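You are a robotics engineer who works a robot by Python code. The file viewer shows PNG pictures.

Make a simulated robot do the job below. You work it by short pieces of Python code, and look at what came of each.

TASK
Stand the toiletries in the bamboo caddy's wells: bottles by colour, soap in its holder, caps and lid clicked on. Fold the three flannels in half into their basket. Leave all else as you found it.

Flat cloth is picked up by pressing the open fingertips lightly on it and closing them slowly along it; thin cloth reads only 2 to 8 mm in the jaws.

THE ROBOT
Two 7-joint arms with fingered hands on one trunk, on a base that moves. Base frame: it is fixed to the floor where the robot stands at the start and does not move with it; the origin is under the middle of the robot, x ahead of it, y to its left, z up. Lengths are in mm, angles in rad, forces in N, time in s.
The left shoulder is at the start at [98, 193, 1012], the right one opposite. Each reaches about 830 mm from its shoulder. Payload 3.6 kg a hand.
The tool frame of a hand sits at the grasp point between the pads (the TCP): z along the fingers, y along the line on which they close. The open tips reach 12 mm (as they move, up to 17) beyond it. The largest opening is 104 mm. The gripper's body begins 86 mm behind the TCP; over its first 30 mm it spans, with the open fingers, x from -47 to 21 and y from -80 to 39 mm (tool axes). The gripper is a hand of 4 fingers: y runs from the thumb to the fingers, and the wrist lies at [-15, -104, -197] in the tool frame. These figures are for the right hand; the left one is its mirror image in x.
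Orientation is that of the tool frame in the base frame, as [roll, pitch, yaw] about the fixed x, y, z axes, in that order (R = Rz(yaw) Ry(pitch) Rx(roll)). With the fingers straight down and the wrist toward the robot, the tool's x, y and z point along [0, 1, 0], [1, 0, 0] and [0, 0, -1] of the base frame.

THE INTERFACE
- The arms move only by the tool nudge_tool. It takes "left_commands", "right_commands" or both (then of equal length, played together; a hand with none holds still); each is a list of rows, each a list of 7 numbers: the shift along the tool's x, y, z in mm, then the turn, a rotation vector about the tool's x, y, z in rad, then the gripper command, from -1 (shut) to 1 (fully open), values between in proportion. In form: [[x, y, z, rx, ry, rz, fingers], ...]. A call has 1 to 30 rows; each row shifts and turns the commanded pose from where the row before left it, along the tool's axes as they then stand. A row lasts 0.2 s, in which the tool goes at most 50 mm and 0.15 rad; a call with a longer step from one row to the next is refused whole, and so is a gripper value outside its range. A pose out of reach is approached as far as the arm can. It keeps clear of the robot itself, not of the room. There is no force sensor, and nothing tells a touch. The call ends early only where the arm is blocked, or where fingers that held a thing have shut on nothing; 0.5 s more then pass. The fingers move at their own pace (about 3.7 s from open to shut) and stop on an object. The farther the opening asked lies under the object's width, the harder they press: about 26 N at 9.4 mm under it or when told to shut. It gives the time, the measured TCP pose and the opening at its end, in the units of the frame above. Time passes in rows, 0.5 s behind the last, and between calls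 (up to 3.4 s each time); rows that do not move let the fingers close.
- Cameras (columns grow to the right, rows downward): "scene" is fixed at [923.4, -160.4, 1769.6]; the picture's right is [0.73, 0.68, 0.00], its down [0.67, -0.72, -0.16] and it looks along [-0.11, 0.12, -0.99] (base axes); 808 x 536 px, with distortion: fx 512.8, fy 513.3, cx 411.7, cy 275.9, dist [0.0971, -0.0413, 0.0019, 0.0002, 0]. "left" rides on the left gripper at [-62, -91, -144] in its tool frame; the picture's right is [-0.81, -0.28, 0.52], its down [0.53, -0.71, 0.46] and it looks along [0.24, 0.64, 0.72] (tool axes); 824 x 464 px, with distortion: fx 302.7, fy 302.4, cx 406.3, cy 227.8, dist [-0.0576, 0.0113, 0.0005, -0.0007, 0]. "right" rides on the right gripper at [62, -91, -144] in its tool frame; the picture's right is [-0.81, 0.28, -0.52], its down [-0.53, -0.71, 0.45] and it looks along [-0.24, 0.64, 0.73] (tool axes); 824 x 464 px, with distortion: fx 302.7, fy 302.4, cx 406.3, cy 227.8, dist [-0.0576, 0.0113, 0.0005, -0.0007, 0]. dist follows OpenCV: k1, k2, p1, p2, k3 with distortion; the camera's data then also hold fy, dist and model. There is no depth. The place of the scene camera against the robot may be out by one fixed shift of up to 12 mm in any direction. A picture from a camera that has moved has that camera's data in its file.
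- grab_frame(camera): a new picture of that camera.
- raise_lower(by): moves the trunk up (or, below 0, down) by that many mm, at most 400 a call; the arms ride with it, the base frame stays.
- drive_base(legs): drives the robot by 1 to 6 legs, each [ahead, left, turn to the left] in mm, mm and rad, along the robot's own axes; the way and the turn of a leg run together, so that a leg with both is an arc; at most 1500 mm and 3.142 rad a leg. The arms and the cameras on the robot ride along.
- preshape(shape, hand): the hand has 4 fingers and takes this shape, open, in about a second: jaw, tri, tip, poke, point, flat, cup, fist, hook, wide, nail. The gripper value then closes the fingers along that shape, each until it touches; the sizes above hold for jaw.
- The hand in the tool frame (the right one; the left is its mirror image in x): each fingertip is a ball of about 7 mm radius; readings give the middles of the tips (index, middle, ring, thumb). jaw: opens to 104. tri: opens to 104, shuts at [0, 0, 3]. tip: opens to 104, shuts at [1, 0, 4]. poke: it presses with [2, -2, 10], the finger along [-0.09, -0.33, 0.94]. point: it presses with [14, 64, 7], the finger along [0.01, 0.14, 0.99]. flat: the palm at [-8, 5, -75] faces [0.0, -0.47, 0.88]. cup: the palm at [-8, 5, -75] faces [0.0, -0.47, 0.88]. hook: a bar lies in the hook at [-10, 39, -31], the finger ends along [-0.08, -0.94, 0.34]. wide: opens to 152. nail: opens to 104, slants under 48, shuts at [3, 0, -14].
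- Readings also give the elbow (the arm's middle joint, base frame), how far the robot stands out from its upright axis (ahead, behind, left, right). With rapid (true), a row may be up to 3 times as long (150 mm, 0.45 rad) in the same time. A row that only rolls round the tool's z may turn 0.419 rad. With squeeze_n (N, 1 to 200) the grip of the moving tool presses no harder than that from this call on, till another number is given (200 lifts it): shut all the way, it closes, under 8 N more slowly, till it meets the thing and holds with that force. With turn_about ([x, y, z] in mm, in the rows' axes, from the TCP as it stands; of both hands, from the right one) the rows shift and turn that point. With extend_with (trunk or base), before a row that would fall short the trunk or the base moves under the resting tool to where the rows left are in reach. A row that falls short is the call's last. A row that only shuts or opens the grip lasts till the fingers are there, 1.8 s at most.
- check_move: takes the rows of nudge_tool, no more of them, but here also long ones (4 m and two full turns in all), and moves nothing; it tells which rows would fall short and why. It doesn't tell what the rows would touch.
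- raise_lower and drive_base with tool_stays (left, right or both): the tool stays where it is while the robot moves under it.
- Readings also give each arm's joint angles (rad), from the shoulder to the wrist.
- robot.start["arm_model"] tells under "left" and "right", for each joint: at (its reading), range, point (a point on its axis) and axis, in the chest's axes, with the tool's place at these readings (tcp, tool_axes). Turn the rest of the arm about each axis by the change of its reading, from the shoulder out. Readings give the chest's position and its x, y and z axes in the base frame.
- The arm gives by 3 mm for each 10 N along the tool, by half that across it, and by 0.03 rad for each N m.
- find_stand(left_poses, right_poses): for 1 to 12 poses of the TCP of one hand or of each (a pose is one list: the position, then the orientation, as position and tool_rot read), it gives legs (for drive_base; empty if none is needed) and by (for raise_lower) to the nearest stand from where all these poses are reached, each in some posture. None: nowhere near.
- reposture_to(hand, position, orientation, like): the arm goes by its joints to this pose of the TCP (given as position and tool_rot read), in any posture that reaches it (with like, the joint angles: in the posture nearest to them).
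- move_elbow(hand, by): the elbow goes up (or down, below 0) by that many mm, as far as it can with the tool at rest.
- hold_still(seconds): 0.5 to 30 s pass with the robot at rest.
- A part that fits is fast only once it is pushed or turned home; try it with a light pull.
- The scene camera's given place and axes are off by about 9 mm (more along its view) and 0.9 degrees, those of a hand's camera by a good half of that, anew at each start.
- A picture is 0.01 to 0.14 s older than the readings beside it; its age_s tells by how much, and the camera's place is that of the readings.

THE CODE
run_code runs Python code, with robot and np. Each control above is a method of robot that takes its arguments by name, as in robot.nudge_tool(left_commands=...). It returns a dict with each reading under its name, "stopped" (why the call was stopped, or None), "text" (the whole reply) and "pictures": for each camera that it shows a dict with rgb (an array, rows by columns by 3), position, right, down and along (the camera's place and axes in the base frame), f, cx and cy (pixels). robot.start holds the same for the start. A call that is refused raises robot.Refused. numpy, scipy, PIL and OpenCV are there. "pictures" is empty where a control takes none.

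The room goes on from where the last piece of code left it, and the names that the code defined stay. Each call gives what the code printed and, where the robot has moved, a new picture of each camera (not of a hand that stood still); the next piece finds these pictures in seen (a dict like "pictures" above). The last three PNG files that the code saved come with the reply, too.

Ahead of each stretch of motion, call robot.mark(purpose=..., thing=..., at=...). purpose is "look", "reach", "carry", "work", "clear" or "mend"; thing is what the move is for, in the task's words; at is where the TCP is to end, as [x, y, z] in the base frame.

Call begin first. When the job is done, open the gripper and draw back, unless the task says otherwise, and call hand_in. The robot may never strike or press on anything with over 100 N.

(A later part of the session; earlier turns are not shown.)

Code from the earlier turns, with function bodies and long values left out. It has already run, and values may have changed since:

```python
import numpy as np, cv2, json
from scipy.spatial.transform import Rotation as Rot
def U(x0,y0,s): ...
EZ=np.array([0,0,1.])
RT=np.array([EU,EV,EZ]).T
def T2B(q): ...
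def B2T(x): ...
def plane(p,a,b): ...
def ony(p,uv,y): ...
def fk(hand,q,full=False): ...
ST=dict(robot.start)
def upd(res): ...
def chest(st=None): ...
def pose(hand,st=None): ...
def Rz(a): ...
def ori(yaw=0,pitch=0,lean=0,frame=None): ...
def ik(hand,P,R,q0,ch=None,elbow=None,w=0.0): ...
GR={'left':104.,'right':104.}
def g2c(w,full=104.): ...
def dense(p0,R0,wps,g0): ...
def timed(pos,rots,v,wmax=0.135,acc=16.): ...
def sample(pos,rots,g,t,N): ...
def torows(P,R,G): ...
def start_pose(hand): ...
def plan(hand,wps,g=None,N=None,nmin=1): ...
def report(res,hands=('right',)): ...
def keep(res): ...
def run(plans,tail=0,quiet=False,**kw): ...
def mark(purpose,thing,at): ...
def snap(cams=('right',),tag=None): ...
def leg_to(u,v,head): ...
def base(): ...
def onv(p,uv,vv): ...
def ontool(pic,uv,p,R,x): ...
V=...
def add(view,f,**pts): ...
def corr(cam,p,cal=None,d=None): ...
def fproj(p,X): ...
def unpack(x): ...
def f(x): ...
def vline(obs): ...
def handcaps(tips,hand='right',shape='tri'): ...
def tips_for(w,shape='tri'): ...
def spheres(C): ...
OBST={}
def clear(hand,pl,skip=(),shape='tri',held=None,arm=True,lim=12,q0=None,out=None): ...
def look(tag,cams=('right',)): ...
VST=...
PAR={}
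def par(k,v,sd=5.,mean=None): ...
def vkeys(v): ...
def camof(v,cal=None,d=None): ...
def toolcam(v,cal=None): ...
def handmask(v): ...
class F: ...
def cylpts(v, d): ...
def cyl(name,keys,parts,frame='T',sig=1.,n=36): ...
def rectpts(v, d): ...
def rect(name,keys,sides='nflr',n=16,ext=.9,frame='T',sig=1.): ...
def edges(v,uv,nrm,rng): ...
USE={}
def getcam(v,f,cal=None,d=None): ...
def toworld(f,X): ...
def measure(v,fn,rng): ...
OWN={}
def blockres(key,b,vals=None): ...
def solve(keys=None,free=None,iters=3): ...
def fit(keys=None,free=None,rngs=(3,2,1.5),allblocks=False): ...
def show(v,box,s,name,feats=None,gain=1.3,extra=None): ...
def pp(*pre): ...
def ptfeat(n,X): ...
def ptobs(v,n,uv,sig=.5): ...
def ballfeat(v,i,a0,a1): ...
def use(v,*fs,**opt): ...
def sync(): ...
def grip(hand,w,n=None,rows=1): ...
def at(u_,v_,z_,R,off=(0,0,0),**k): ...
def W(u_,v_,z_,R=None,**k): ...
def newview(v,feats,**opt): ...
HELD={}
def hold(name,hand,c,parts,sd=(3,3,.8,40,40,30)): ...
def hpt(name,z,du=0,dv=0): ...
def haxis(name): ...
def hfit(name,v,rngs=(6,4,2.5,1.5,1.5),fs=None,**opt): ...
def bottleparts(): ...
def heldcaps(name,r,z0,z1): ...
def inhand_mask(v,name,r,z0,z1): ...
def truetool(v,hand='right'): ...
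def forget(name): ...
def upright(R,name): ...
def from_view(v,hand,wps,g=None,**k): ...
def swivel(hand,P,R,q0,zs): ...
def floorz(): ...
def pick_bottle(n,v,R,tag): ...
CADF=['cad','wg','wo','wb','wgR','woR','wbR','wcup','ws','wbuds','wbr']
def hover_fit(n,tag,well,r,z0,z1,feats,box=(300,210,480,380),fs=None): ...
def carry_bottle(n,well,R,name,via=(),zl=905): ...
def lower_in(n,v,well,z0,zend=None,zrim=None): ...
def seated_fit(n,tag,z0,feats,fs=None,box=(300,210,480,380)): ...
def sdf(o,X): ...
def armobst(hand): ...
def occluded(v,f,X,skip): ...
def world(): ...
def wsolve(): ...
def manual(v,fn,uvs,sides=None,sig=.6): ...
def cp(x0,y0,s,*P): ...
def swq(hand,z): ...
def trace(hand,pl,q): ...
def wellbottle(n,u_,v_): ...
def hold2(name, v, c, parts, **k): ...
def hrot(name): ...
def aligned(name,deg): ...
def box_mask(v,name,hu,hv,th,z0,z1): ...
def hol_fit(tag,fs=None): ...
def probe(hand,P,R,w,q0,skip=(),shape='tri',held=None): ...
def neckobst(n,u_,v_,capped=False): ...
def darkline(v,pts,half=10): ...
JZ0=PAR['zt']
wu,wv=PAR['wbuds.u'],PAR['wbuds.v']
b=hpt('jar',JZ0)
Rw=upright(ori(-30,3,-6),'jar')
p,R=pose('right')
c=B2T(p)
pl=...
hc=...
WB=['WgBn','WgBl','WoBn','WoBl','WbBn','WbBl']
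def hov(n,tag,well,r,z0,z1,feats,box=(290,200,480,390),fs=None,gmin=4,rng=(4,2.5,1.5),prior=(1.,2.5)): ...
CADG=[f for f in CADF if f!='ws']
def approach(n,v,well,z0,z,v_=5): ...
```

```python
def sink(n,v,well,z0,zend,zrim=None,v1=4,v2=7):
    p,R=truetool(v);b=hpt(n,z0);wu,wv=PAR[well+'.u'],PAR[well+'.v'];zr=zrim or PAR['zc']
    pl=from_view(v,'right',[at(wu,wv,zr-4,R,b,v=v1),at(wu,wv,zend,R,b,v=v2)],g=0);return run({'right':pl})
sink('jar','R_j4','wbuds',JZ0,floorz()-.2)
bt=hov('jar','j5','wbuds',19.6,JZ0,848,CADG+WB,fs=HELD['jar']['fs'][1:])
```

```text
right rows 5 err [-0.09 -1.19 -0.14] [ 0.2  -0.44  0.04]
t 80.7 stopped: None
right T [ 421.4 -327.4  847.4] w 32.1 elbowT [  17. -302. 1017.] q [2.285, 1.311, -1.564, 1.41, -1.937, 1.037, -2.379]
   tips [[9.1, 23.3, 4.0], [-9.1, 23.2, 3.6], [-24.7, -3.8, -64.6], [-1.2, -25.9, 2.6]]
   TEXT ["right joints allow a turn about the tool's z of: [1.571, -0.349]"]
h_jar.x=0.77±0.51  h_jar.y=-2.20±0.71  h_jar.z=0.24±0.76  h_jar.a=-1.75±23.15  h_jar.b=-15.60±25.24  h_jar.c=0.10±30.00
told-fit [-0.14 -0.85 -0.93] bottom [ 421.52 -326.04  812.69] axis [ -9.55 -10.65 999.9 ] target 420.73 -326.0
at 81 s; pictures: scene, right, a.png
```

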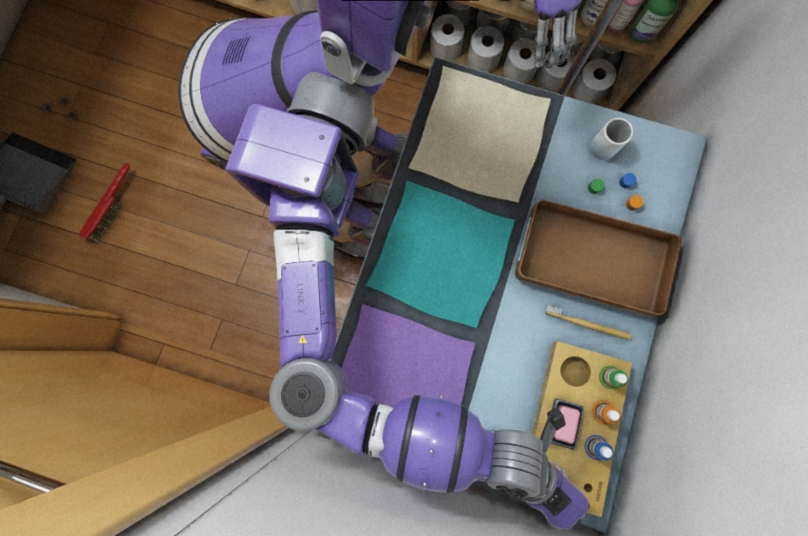

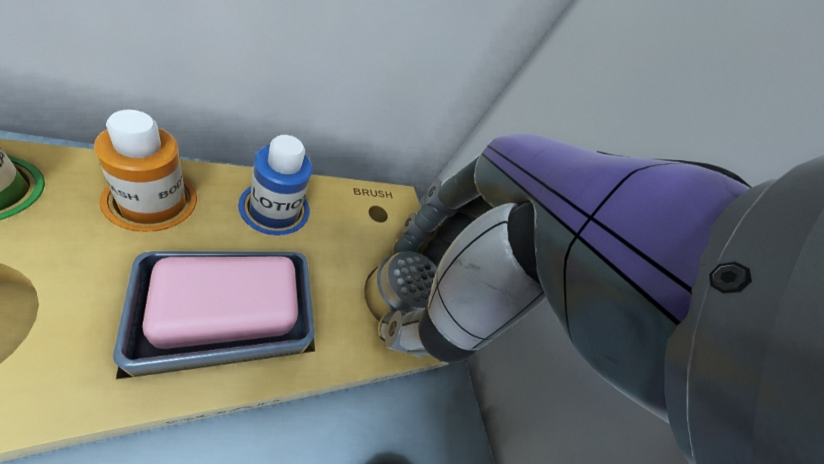

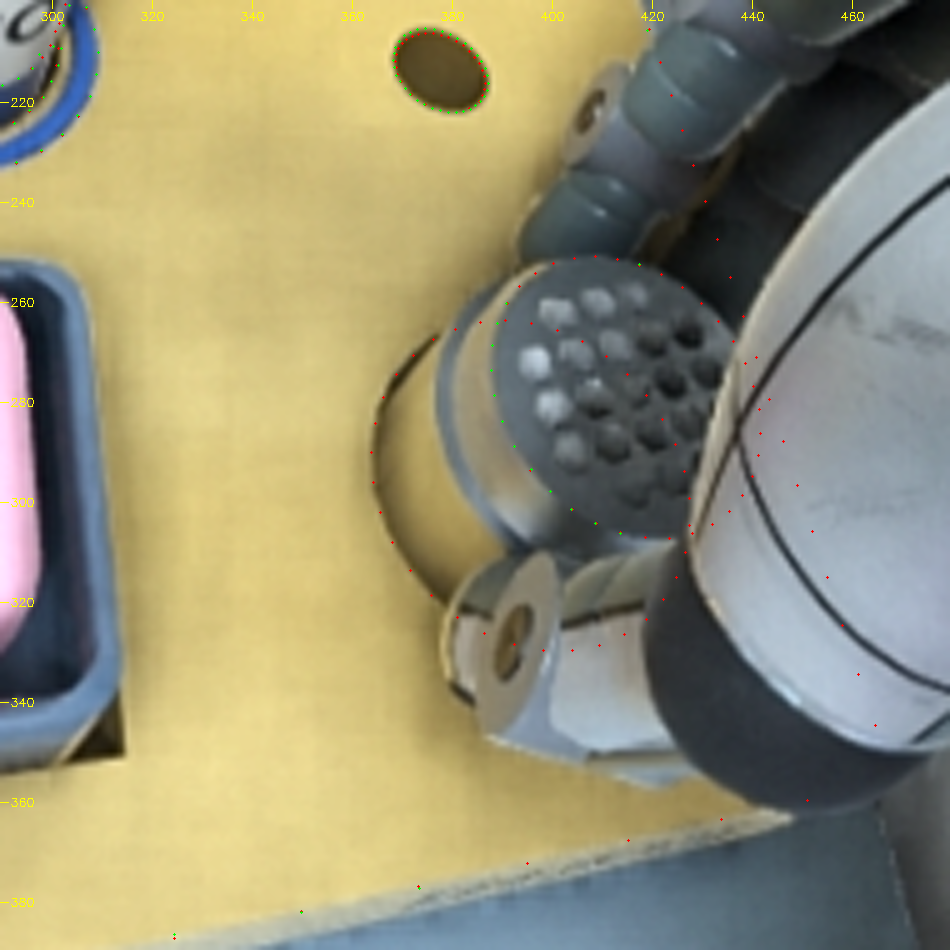

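```python
OBST['jar']=('cyl',421,-326,19.6,812,858)
mark('clear','cotton bud jar',T2B([421,-327,885]))
grip('right',50)
look('j6');newview('R_j6',CADG+WB);vkeys('R_j6')
for i in range(6): par(f'R_j6:{i}',PAR[f'R_j5:{i}'],.7 if i<3 else 2,0)
par('J.u',421,1.5);par('J.v',-326,1.5);par('J.zn',857.2,1);par('J.zs',849.6,1.5)
cyl('Jn',['J.u','J.v','jar.rn','J.zs','J.zn'],['top']);OWN['Jn']=('jar',)
fit([k for k in USE if k[0]=='R_j6'],free=lambda k:k.startswith('R_j6:'))
use('R_j6','Jn',gmin=3);fit([('R_j6','Jn')],free=lambda k:k.startswith('J.'));pp('J.','lid')
OFFL=(.5,-2,0);lu,lv=PAR['lid.u'],PAR['lid.v'];OBST['lid']=('cyl',lu,lv,21,803,PAR['lid.z'])
qn=np.array(ST['right_joint angles'])
for yaw in(-50,-60,-70,-80,-90):
    R=ori(yaw);print(yaw,*probe('right',at(lu,lv,815,R,OFFL)['p'],R,54,qn,('lid','table')),B2T(ik('right',at(lu,lv,815,R,OFFL)['p'],R,qn)[2]).round())
```

```text
t 82.1 stopped: None
right T [ 421.3 -327.3  847.6] w 49.3 elbowT [  17. -302. 1017.] q [2.285, 1.311, -1.564, 1.41, -1.937, 1.037, -2.381]
   tips [[9.4, 32.0, 4.2], [-9.0, 31.3, 3.9], [-24.8, -6.4, -55.2], [0.3, -32.5, 3.5]]
   TEXT ["right joints allow a turn about the tool's z of: [1.571, -0.349]"]
lid.u=315.87±0.35  lid.v=-308.33±0.42  lid.r=20.79±0.13  lid.z=815.29±0.48  J.u=420.56±0.39  J.v=-326.43±0.39  J.zn=857.64±0.76  J.zs=849.60±1.50
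-50 {'frame': -0.2, 'rwall': 12.8} 0.0 [ 2.26  1.5  -1.6   1.87 -2.19  1.38 -1.83] [ -41. -318. 1011.]
-60 {'frame': 3.1} 0.0 [ 2.26  1.45 -1.6   1.85 -2.21  1.5  -1.66] [ -25. -315. 1012.]
-70 {'frame': 10.2} 0.0 [ 2.26  1.39 -1.61  1.81 -2.21  1.62 -1.51] [  -8. -311. 1013.]
-80 {} 0.0 [ 2.27  1.34 -1.62  1.76 -2.19  1.72 -1.36] [   9. -305. 1013.]
-90 {} 0.0 [ 2.27  1.28 -1.62  1.7  -2.16  1.82 -1.22] [  26. -299. 1014.]
at 82 s; pictures: scene, right
```

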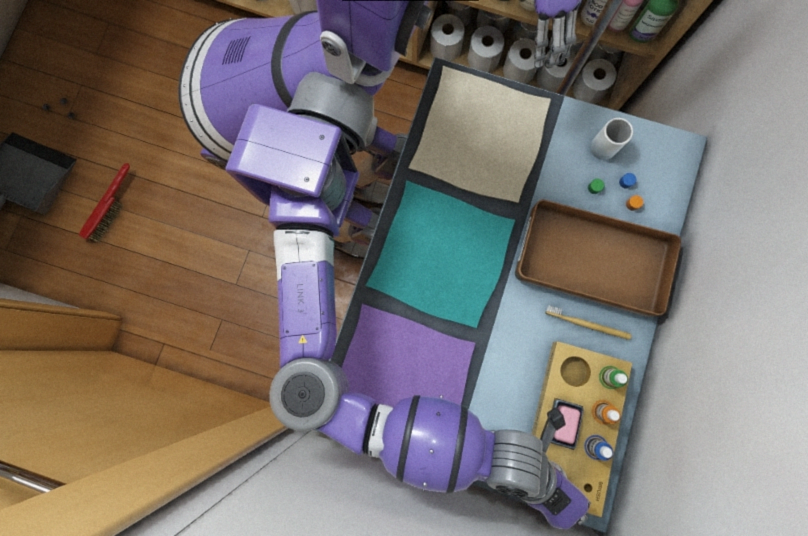

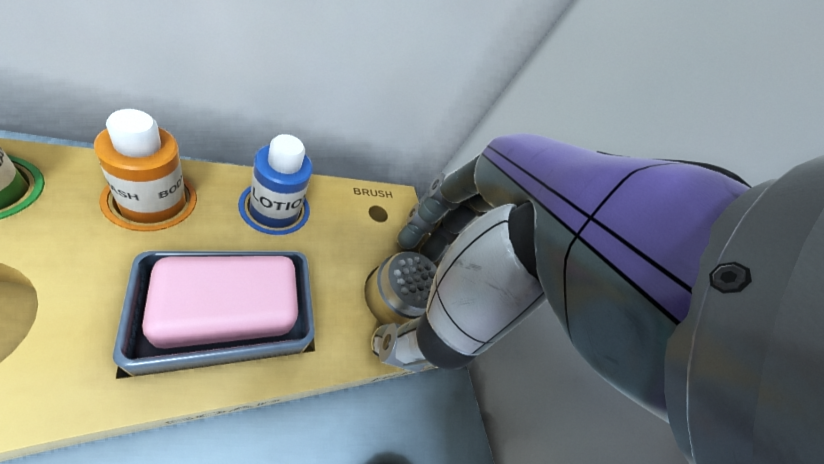

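```python
Rl=ori(-82)
p,R=pose('right');c=B2T(p)
pl=plan('right',[W(c[0],c[1]+1,884,R,v=22,b=15),at(lu+35,lv+3,878,ori(-72),OFFL,b=25,g=54),at(lu,lv,842,Rl,OFFL,v=22,g=54)])
q=clear('right',pl,lim=25)
mark('reach','lid of the bud jar',at(lu,lv,815,Rl,OFFL)['p'])
run({'right':pl},tail=1)
look('l1',('right','scene'))
def regview(v,feats,prior=(1.,2.5),rng=(4,2.5,1.5),**opt):
    newview(v,feats,**opt);vkeys(v)
    for i in range(6): par(f'{v}:{i}',0,prior[i//3])
    fit([k for k in USE if k[0]==v and not k[1].startswith('h_')],free=lambda k:k.startswith(v+':'),rngs=rng)
    print(v,'told-fit',(pose(V[v][0],VST[v])[0]-truetool(v)[0])@RT)
regview('R_l1',CADG+WB+['mat','lid'])
use('R_l1','Jn',gmin=3)
fit([('R_l1','lid'),('R_l1','Jn')],free=lambda k:k.startswith(('J.','lid.')),allblocks=True);pp('J.','lid')
show('R_l1',(200,60,480,400),4,'a.png')
```

```text
clear {'rwall': (15.9, 0), 'lid': (18.2, 11), 'caddy': (0.7, 0), 'frame': (24.3, 11), 'jar': (1.3, 0)} rows 11 ikerr 0.0 elbow [  13. -304. 1020.] q [ 2.33  1.32 -1.6   1.75 -2.17  1.8  -1.37]
right rows 12 err [-0.16 -0.42 -0.3 ] [-0.32 -0.04  0.12]
t 84.7 stopped: None
right T [ 315.5 -310.8  841.7] w 52.9 elbowT [  13. -304. 1021.] q [2.325, 1.321, -1.607, 1.749, -2.171, 1.796, -1.368]
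   tips [[8.9, 33.8, 4.4], [-8.5, 34.0, 4.2], [-24.4, -7.4, -54.9], [-0.5, -35.2, 2.8]]
   TEXT ["right joints allow a turn about the tool's z of: [1.571, -1.396]"]
R_l1 told-fit [ 0.93 -1.01 -0.7 ]
lid.u=316.05±0.08  lid.v=-308.46±0.14  lid.r=20.91±0.06  lid.z=815.23±0.18  J.u=420.50±0.21  J.v=-326.43±0.25  J.zn=857.56±0.39  J.zs=849.60±1.50
at 85 s; pictures: scene, right, a.png
```

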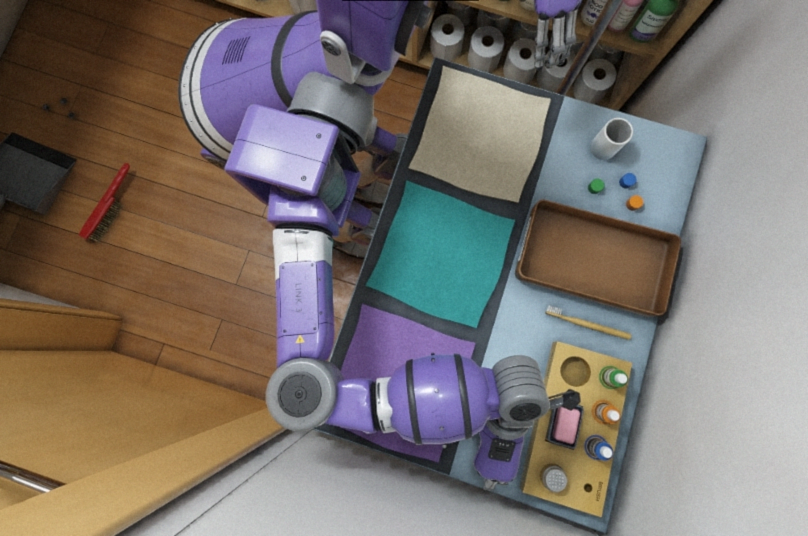

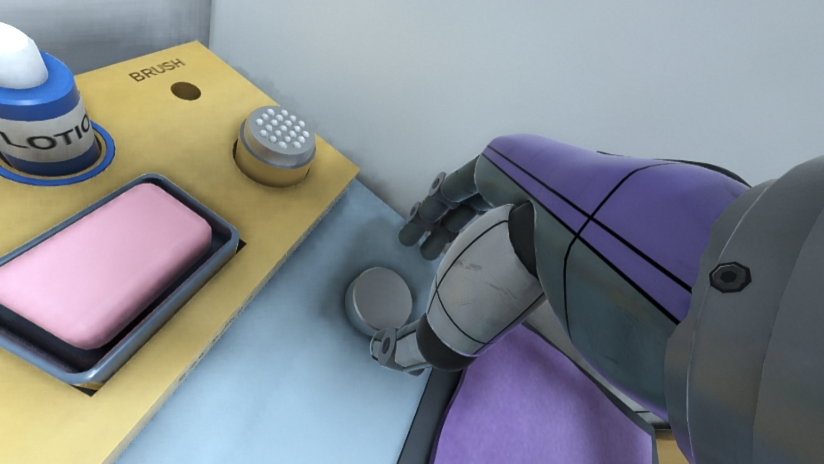

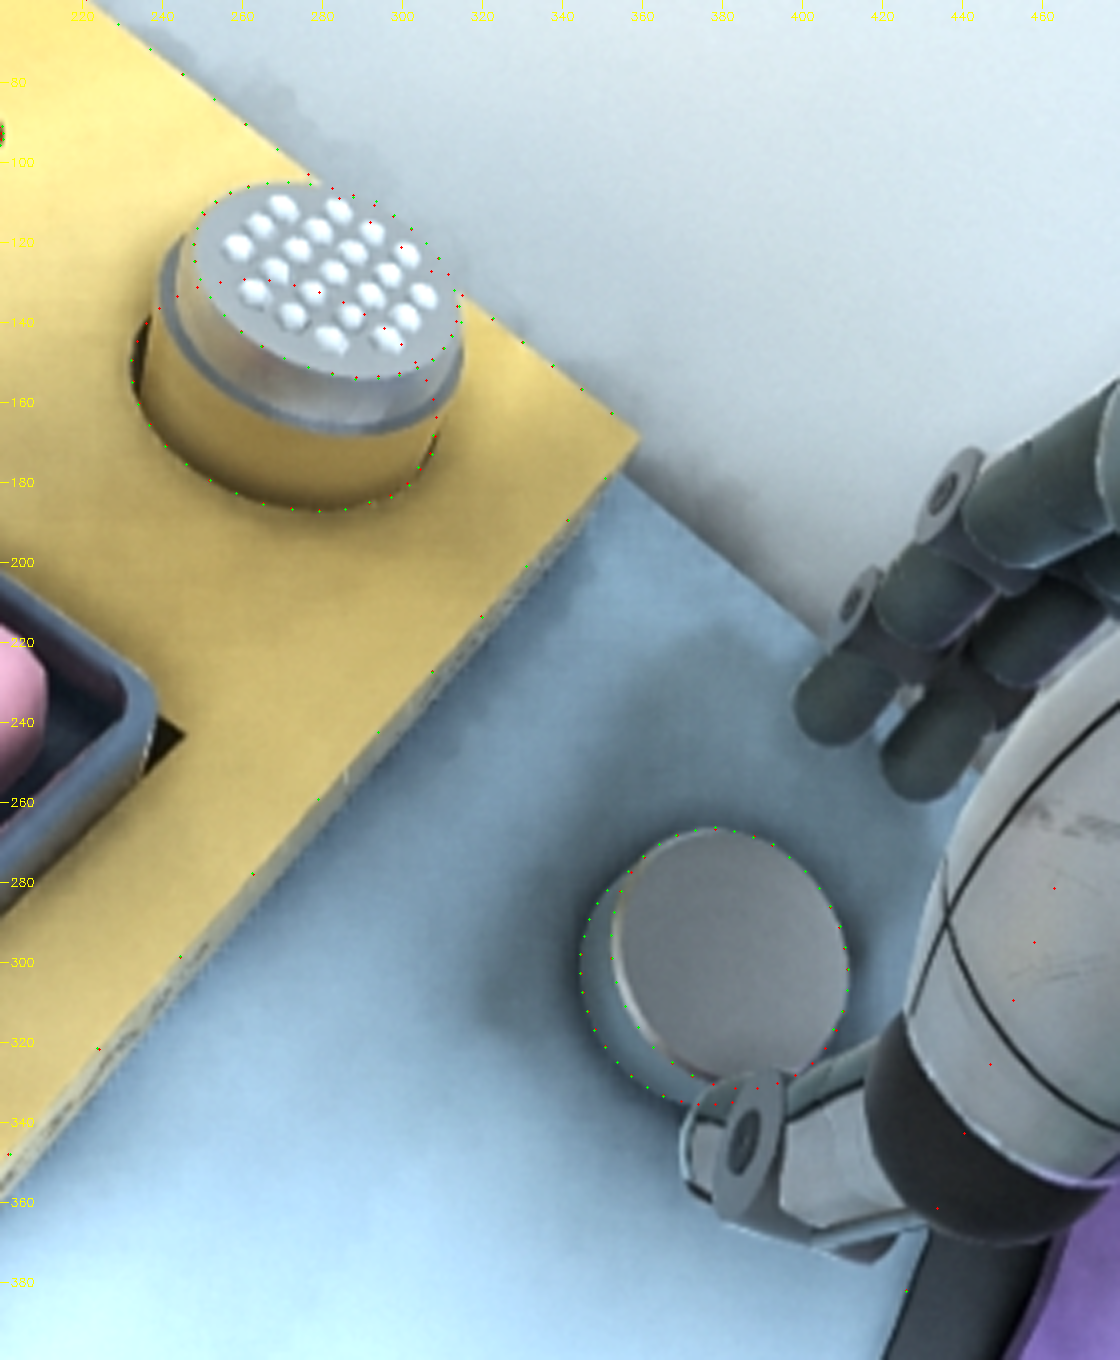

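```python
lu,lv=PAR['lid.u'],PAR['lid.v']
pl=from_view('R_l1','right',[at(lu,lv,824,Rl,OFFL,v=12,b=3),at(lu,lv,PAR['zt']+11.8,Rl,OFFL,v=6)])
run({'right':pl});grip('right',0,24)
look('l2');regview('R_l2',CADG+WB+['mat','Jn'])
LZ0=PAR['zt'];LZ1=PAR['lid.z']
hold2('lid','R_l2',[lu,lv,(LZ0+LZ1)/2],[('cyl',PAR['lid.r'],LZ0,LZ1,['top','bot'])],sd=(3,3,.7,30,30,30))
hfit('lid','R_l2',gmin=4,rngs=(5,3,2,1.5));print(hpt('lid',LZ0),haxis('lid')*1000,(truetool('R_l2')[1]@haxis('lid'))@RT*1000)
show('R_l2',(340,220,470,350),8,'a.png',gain=1.5)
```

```text
right rows 4 err [ 1.52 -0.81 -0.98] [ 0.2   0.03 -0.16]
t 85.9 stopped: None
right T [ 317.3 -311.3  813.7] w 52.9 elbowT [  14. -303. 1014.] q [2.267, 1.319, -1.623, 1.738, -2.182, 1.735, -1.328]
   tips [[8.9, 33.8, 4.4], [-8.5, 34.0, 4.2], [-24.4, -7.4, -54.9], [-0.5, -35.2, 2.8]]
   TEXT ["right joints allow a turn about the tool's z of: [1.745, -1.396]"]
t 87.4 stopped: None
right T [ 317.3 -311.3  813.7] w 30.9 elbowT [  14. -303. 1014.] q [2.267, 1.319, -1.623, 1.74, -2.182, 1.735, -1.328]
   tips [[9.4, 22.2, 4.5], [-9.3, 23.0, 3.9], [-24.7, -7.2, -59.8], [-0.7, -24.7, 2.7]]
   TEXT ["right joints allow a turn about the tool's z of: [1.745, -1.396]"]
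R_l2 told-fit [ 1.11 -1.65 -1.06]
h_lid.x=-0.27±0.18  h_lid.y=-1.01±0.46  h_lid.z=0.15±0.68  h_lid.a=31.93±18.54  h_lid.b=16.67±16.36  h_lid.c=0.06±30.00
[-0.47 -0.42 11.73] [  10.01   29.94 -999.5 ] [ 16.67 -31.92 999.35]
at 87 s; pictures: scene, right, a.png
```

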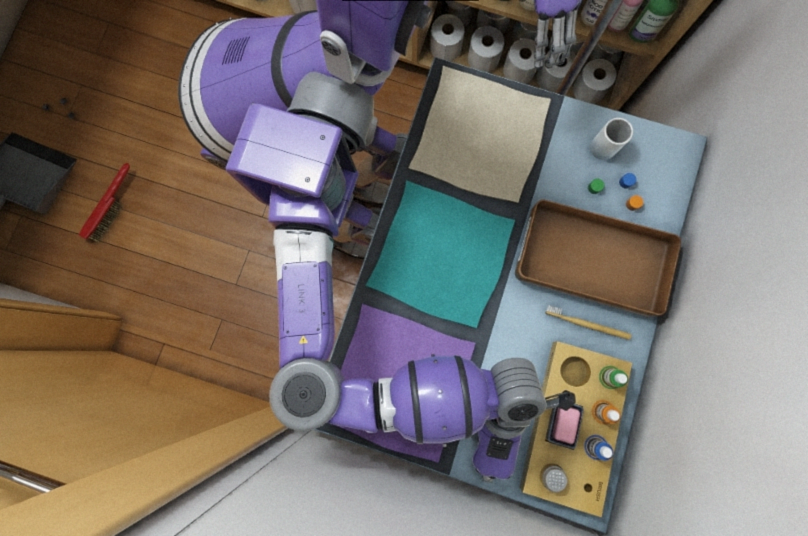

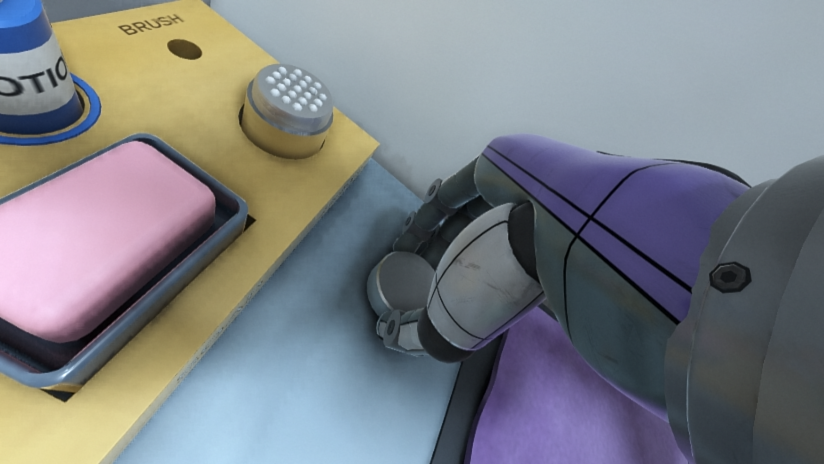

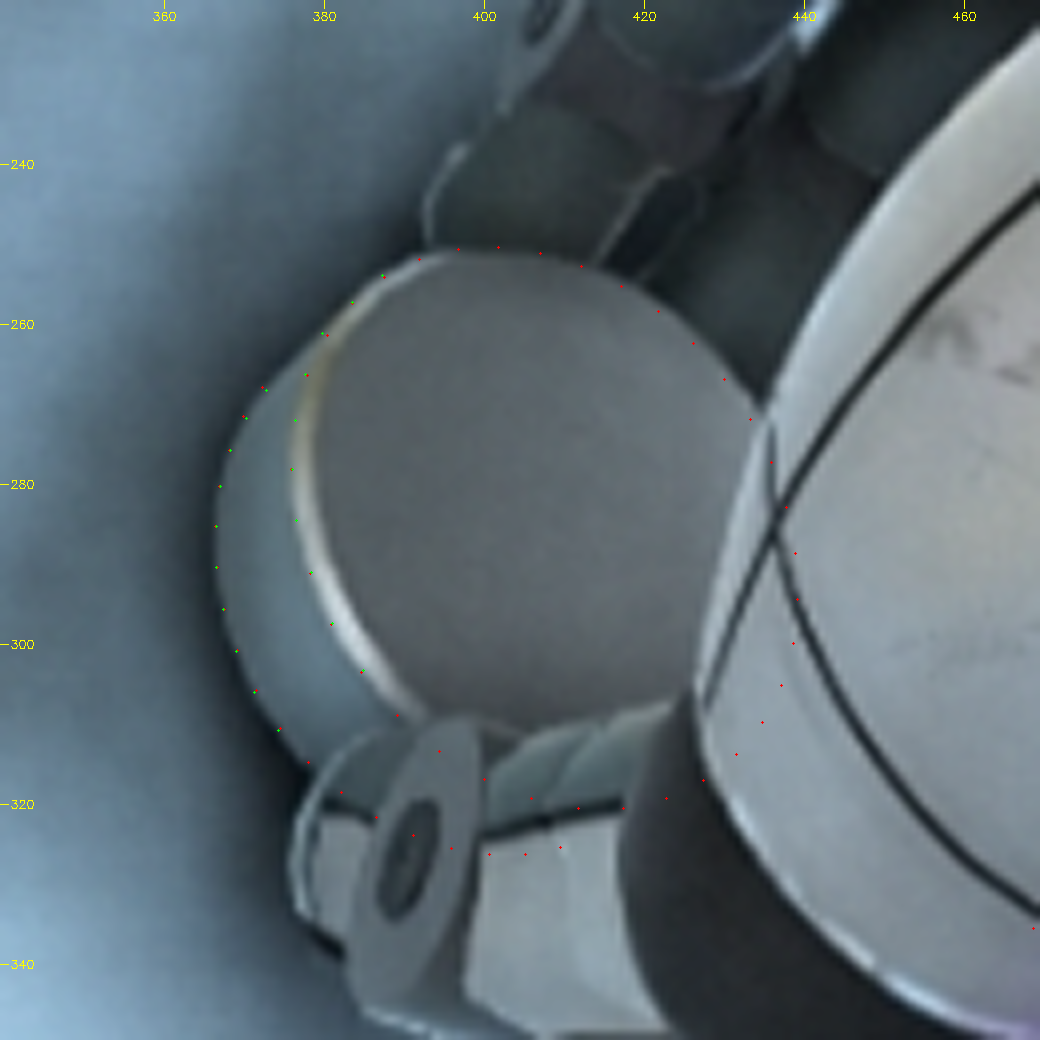

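```python
def notthumb(uv,D): return ~((uv[:,1]>306)&(uv[:,0]>376))&(uv[:,0]<426+(306-uv[:,1])*.2)
forget('lid');hfit('lid','R_l2',gmin=3,rngs=(2,1.5,1.2),nomask=True,sel=notthumb);print(hpt('lid',LZ0),(truetool('R_l2')[1]@haxis('lid'))@RT*1000)
OBST.pop('lid');b=hpt('lid',LZ0);wu,wv=PAR['J.u'],PAR['J.v']
Rw=ori(-35);p,R=pose('right');c=B2T(p)
pl=plan('right',[W(c[0],c[1],880,R,v=25,b=30),at(wu-12,wv+4,874,ori(-40),b,b=10),at(wu,wv,PAR['J.zn']+10,Rw,b,v=12)],g=0)
hc=[(hpt('lid',LZ0+6,15*np.cos(a),15*np.sin(a)),hpt('lid',LZ0+6.1,15*np.cos(a),15*np.sin(a)),6) for a in np.arange(12)*np.pi/6]
q=clear('right',(pl[0],pl[1],pl[2]*0+35),held=hc,skip=('table',),lim=20)
mark('carry','lid of the bud jar',at(wu,wv,850,Rw,b)['p'])
run({'right':pl},tail=1)
look('l3');vv='R_l3'
forget('lid');hfit('lid',vv,gmin=3,rngs=(3,2,1.5,1.2),nomask=True,sel=notthumb)
inhand_mask(vv,'lid',22.5,LZ0-1,LZ1+1)
regview(vv,CADG+WB)
p,R=truetool(vv);print('bottom',B2T(p+R@hpt('lid',LZ0)),'axis',(R@haxis('lid'))@RT*1000,'target',wu,wv)
show(vv,(320,210,470,370),7,'a.png',['Jn'],gain=1.4)
```

```text
h_lid.x=-0.27±0.17  h_lid.y=-1.14±0.47  h_lid.z=0.32±0.65  h_lid.a=14.67±14.11  h_lid.b=17.62±17.43  h_lid.c=0.23±30.00
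[-0.51 -0.19 11.57] [ 17.62 -14.67 999.74]
clear {'rwall': (22.8, 11), 'jar': (9.3, 11)} rows 11 ikerr 0.0 elbow [  41. -291. 1029.] q [ 2.35  1.22 -1.54  1.36 -2.01  1.26 -2.35]
right rows 12 err [-0.02  0.16  0.67] [ 0.02 -0.27  0.16]
t 90.1 stopped: None
right T [ 420.9 -326.   879.8] w 29.9 elbowT [  40. -292. 1030.] q [2.349, 1.223, -1.534, 1.361, -2.011, 1.258, -2.349]
   tips [[9.4, 22.2, 4.5], [-9.3, 23.0, 3.9], [-25.3, -4.8, -64.9], [-0.7, -24.7, 2.7]]
   TEXT ["right joints allow a turn about the tool's z of: [1.396, -0.349]"]
h_lid.x=-0.38±0.18  h_lid.y=-0.29±0.46  h_lid.z=0.23±0.65  h_lid.a=9.45±15.63  h_lid.b=25.05±17.27  h_lid.c=0.16±30.00
R_l3 told-fit [-0.2  -0.64 -0.43]
bottom [ 419.98 -325.2   868.57] axis [ 19.13  13.53 999.73] target 420.50417673534434 -326.432565976207
at 90 s; pictures: scene, right, a.png
```

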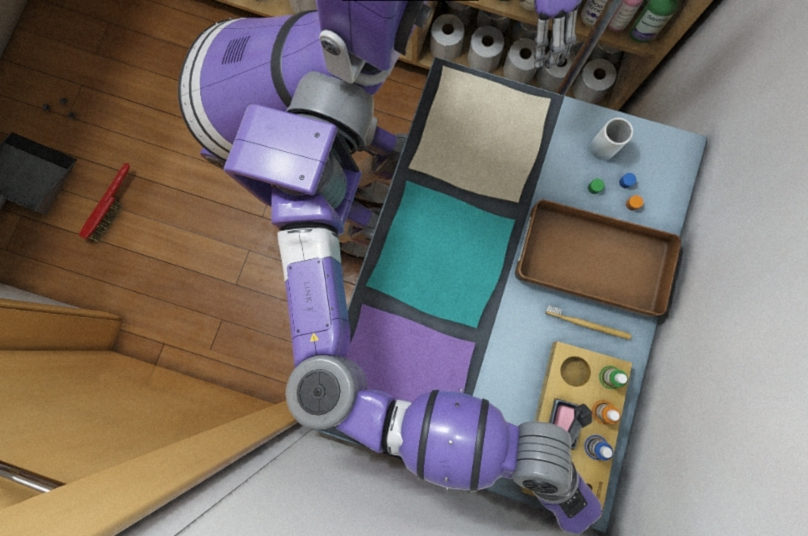

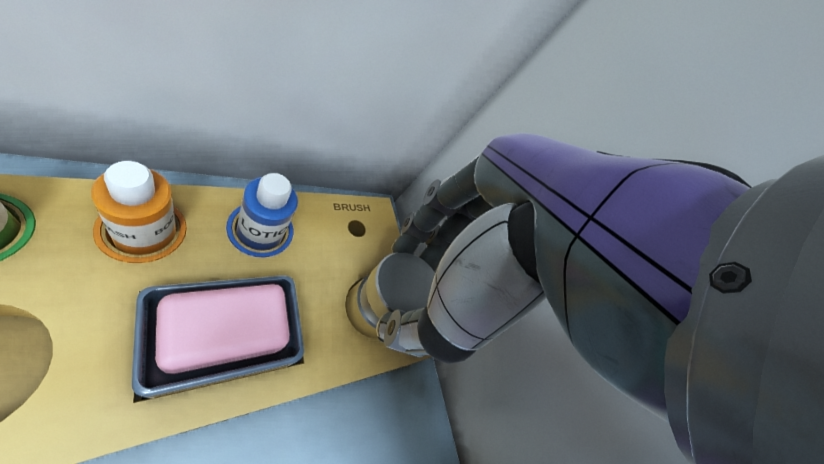

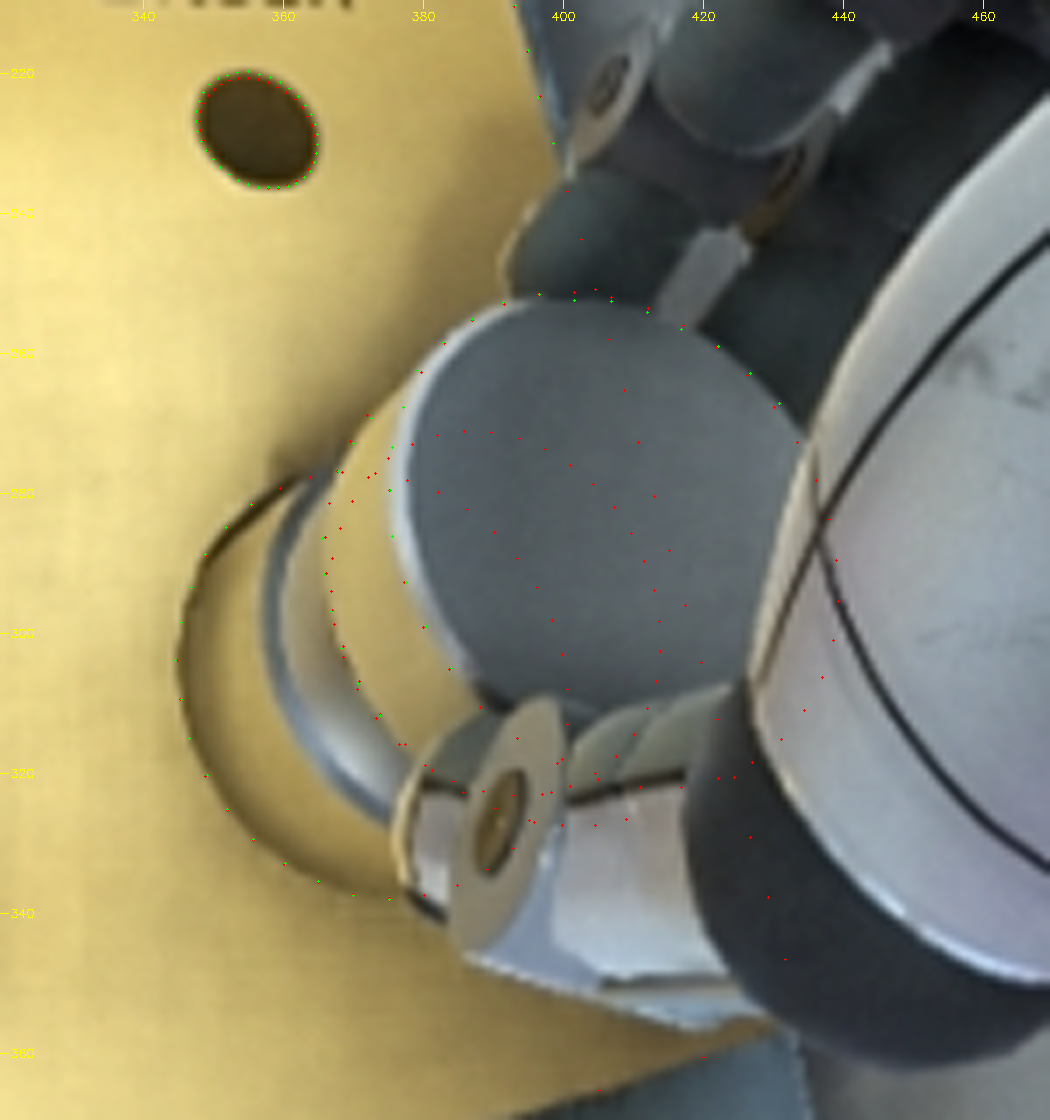

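```python
def halfup(R,n,f=.6):
    a=R@haxis(n);a/=np.linalg.norm(a);return Rot.from_rotvec(f*np.cross(a,EZ)).as_matrix()@R
p,R=truetool(vv);Ru=halfup(R,'lid');b=hpt('lid',LZ0)
pl=from_view(vv,'right',[at(wu,wv,860.5,Ru,b,v=5,b=1),at(wu,wv,854,Ru,b,v=3.5)],g=0)
run({'right':pl})
def lidview(tag):
    look(tag);vv='R_'+tag
    forget('lid');hfit('lid',vv,gmin=3,rngs=(3,2,1.5,1.2),nomask=True,sel=notthumb)
    inhand_mask(vv,'lid',22.5,LZ0-1,LZ1+1);regview(vv,CADG+WB)
    p,R=truetool(vv);print('bottom',B2T(p+R@hpt('lid',LZ0)),'axis',(R@haxis('lid'))@RT*1000,'target',wu,wv)
    show(vv,(320,210,470,370),7,'a.png',gain=1.4);return vv
vv=lidview('l4')
```

```text
right rows 4 err [-0.33 -0.21 -1.17] [-0.22 -0.06 -0.08]
t 91.1 stopped: None
right T [ 421.2 -326.9  864.5] w 29.9 elbowT [  37. -294. 1025.] q [2.316, 1.237, -1.539, 1.375, -2.019, 1.216, -2.325]
   tips [[9.4, 22.2, 4.5], [-9.3, 23.0, 3.9], [-25.3, -4.8, -64.9], [-0.7, -24.7, 2.7]]
   TEXT ["right joints allow a turn about the tool's z of: [1.396, -0.349]"]
h_lid.x=-0.33±0.18  h_lid.y=-0.30±0.45  h_lid.z=0.28±0.64  h_lid.a=3.19±15.36  h_lid.b=22.26±17.86  h_lid.c=0.25±30.00
R_l4 told-fit [ 0.09 -0.58 -1.26]
bottom [ 420.14 -326.12  854.14] axis [  3.19  13.53 999.9 ] target 420.50417673534434 -326.432565976207
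at 91 s; pictures: scene, right, a.png
```

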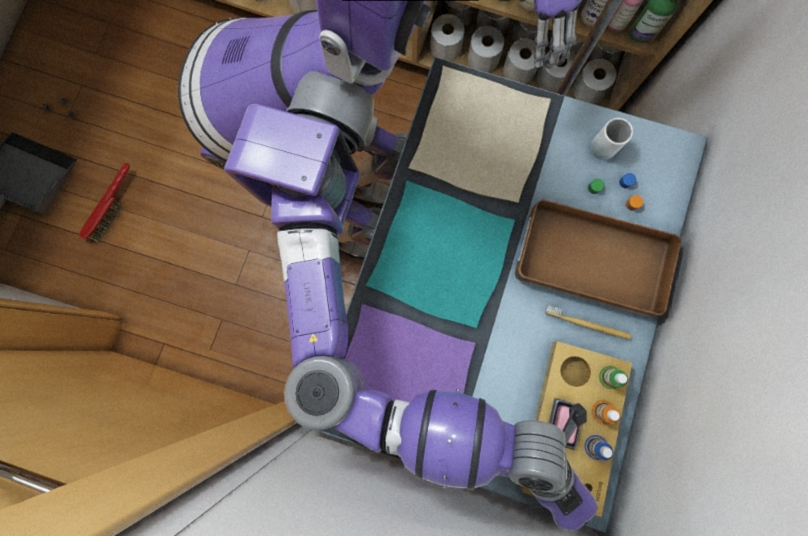

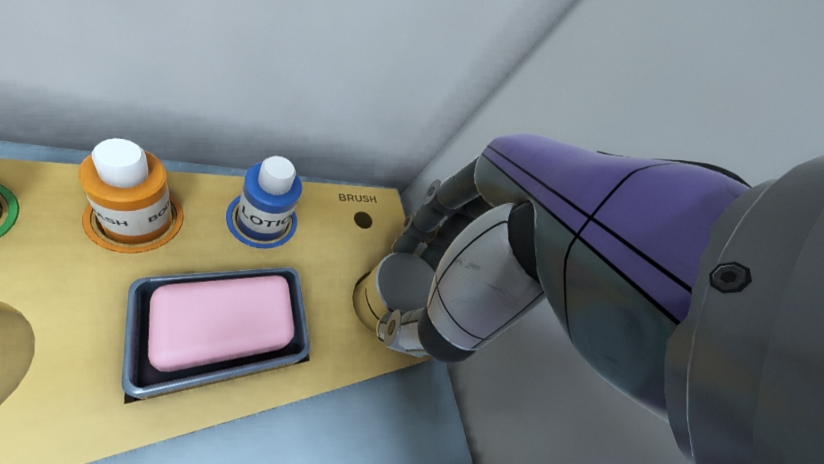

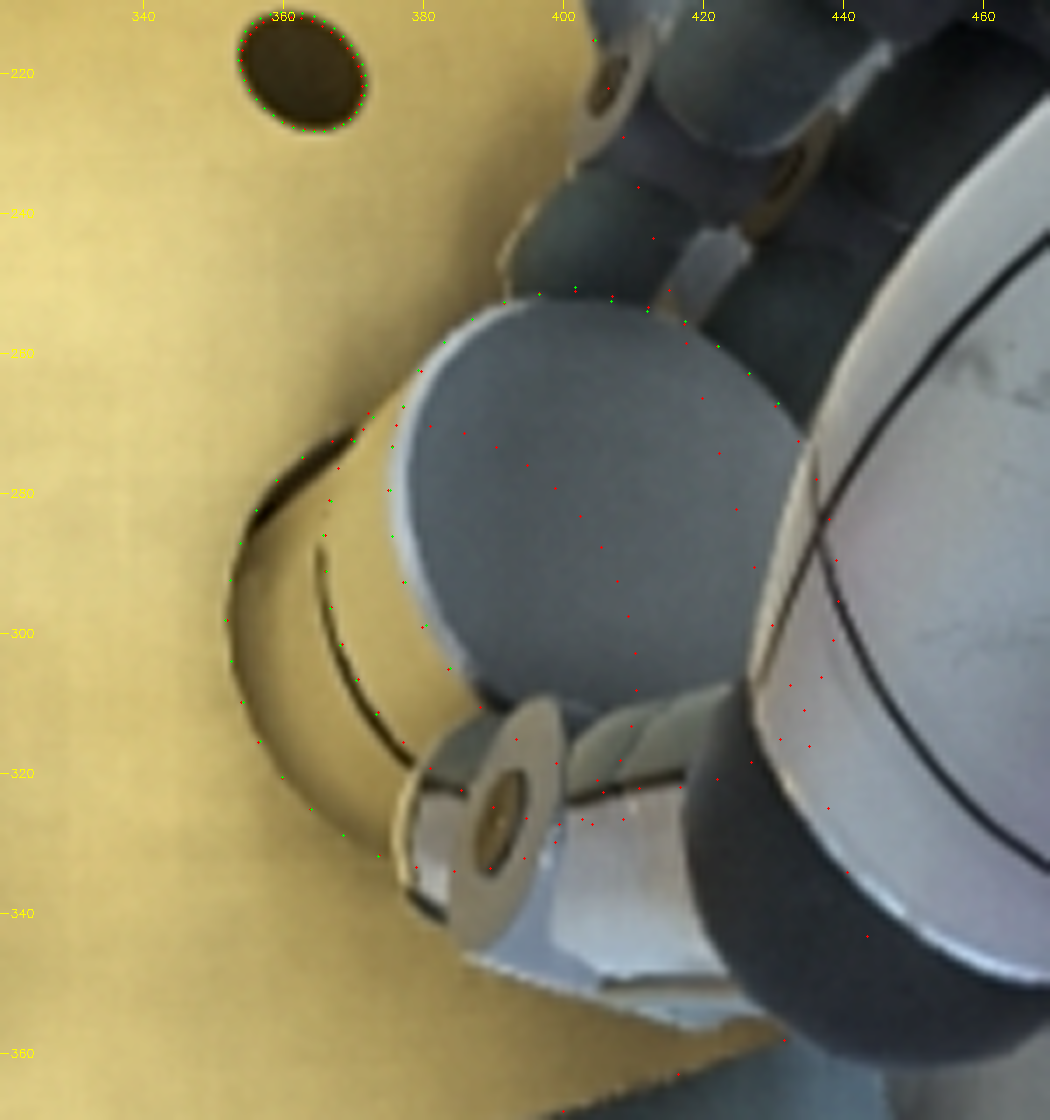

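```python
def vert(hand,dz,rows,g=0,du=0,dv=0,tail=0,**kw):
    p,R=pose(hand);d=(RT@np.array([du,dv,dz],float))@R/rows
    z0=p.copy()
    res=upd(robot.nudge_tool(**{hand+'_commands':[[*map(float,d),0,0,0,g2c(g)]]*rows+[[0,0,0,0,0,0,g2c(g)]]*tail},**kw));GR[hand]=g
    print('asked',(du,dv,dz),'went',((pose(hand)[0]-z0)@RT).round(2),'stopped',res['stopped'],'w',ST[hand+'_grip_width'],ST[hand+'_fingertips']);return res
mark('work','lid of the bud jar: press it home',T2B([421,-327,858]))
vert('right',-10.5,5,du=.3,dv=-.2)
vv=lidview('l5')
```

```text
asked (0.3, -0.2, -10.5) went [ 0.85 -0.06 -4.8 ] stopped None w 29.9 [[8.5, 22.4, 4.6], [-9.0, 21.7, 4.8], [-25.3, -4.8, -64.9], [-0.7, -24.7, 2.7]]
h_lid.x=-0.66±0.19  h_lid.y=-0.88±0.51  h_lid.z=0.18±0.67  h_lid.a=2.94±14.17  h_lid.b=20.59±17.02  h_lid.c=0.11±30.00
R_l5 told-fit [ 0.1  -0.57 -1.09]
bottom [ 421.28 -326.8   849.07] axis [ -6.04  12.15 999.91] target 420.50417673534434 -326.432565976207
at 92 s; pictures: scene, right, a.png
```

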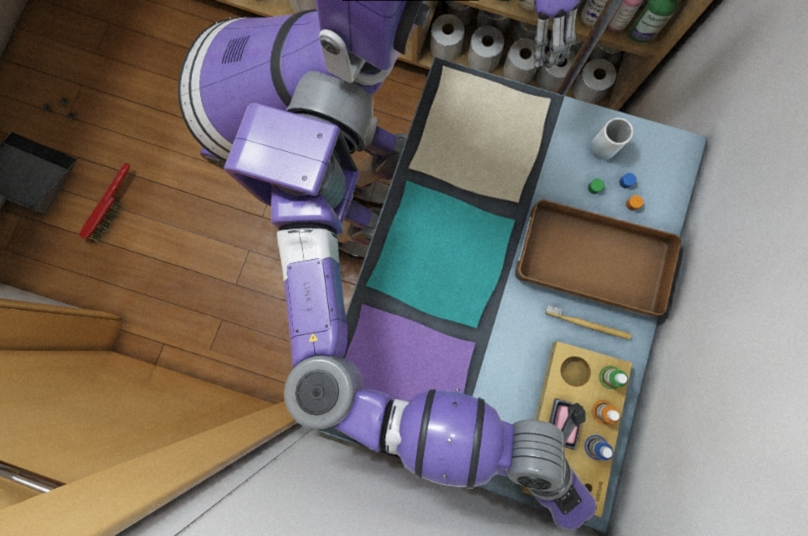

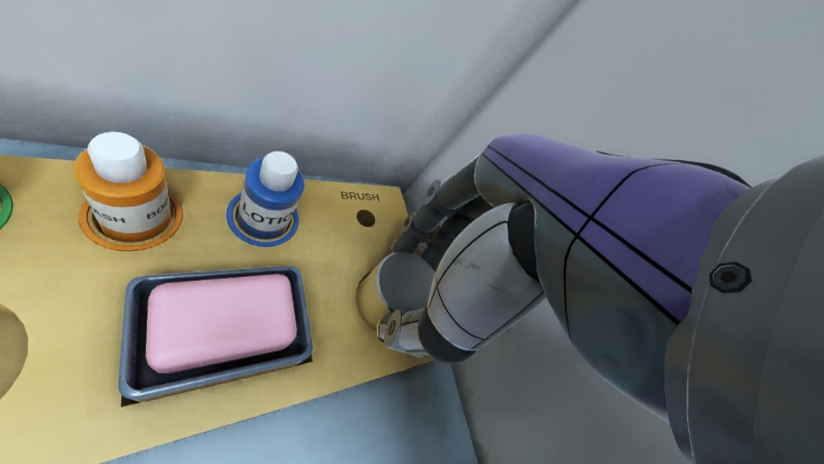

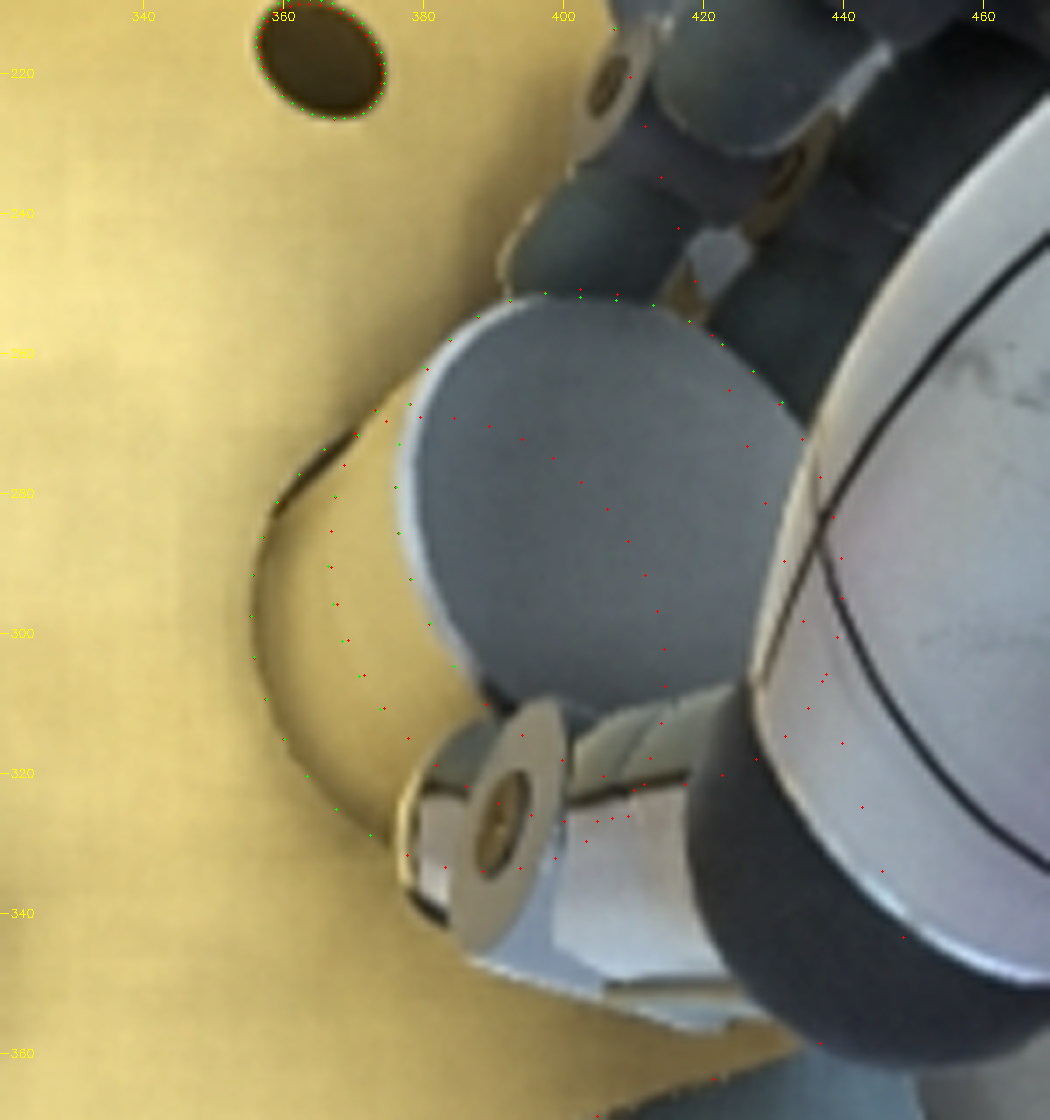

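```python
mark('work','lid of the bud jar: light pull to check the click',T2B([421,-327,866]))
vert('right',12.5,4)
vv=lidview('l6')
```

```text
asked (0, 0, 12.5) went [-0.34 -0.73  6.7 ] stopped None w 30.1 [[8.5, 22.4, 4.6], [-9.1, 23.3, 4.5], [-24.6, -4.0, -66.3], [0.4, -25.9, 3.2]]
h_lid.x=-0.46±0.19  h_lid.y=-0.44±0.52  h_lid.z=0.12±0.67  h_lid.a=5.07±13.49  h_lid.b=11.67±16.82  h_lid.c=0.08±30.00
R_l6 told-fit [-0.1  -0.72 -0.61]
bottom [ 420.91 -326.9   855.23] axis [ -3.81   4.93 999.98] target 420.50417673534434 -326.432565976207
at 94 s; pictures: scene, right, a.png
```

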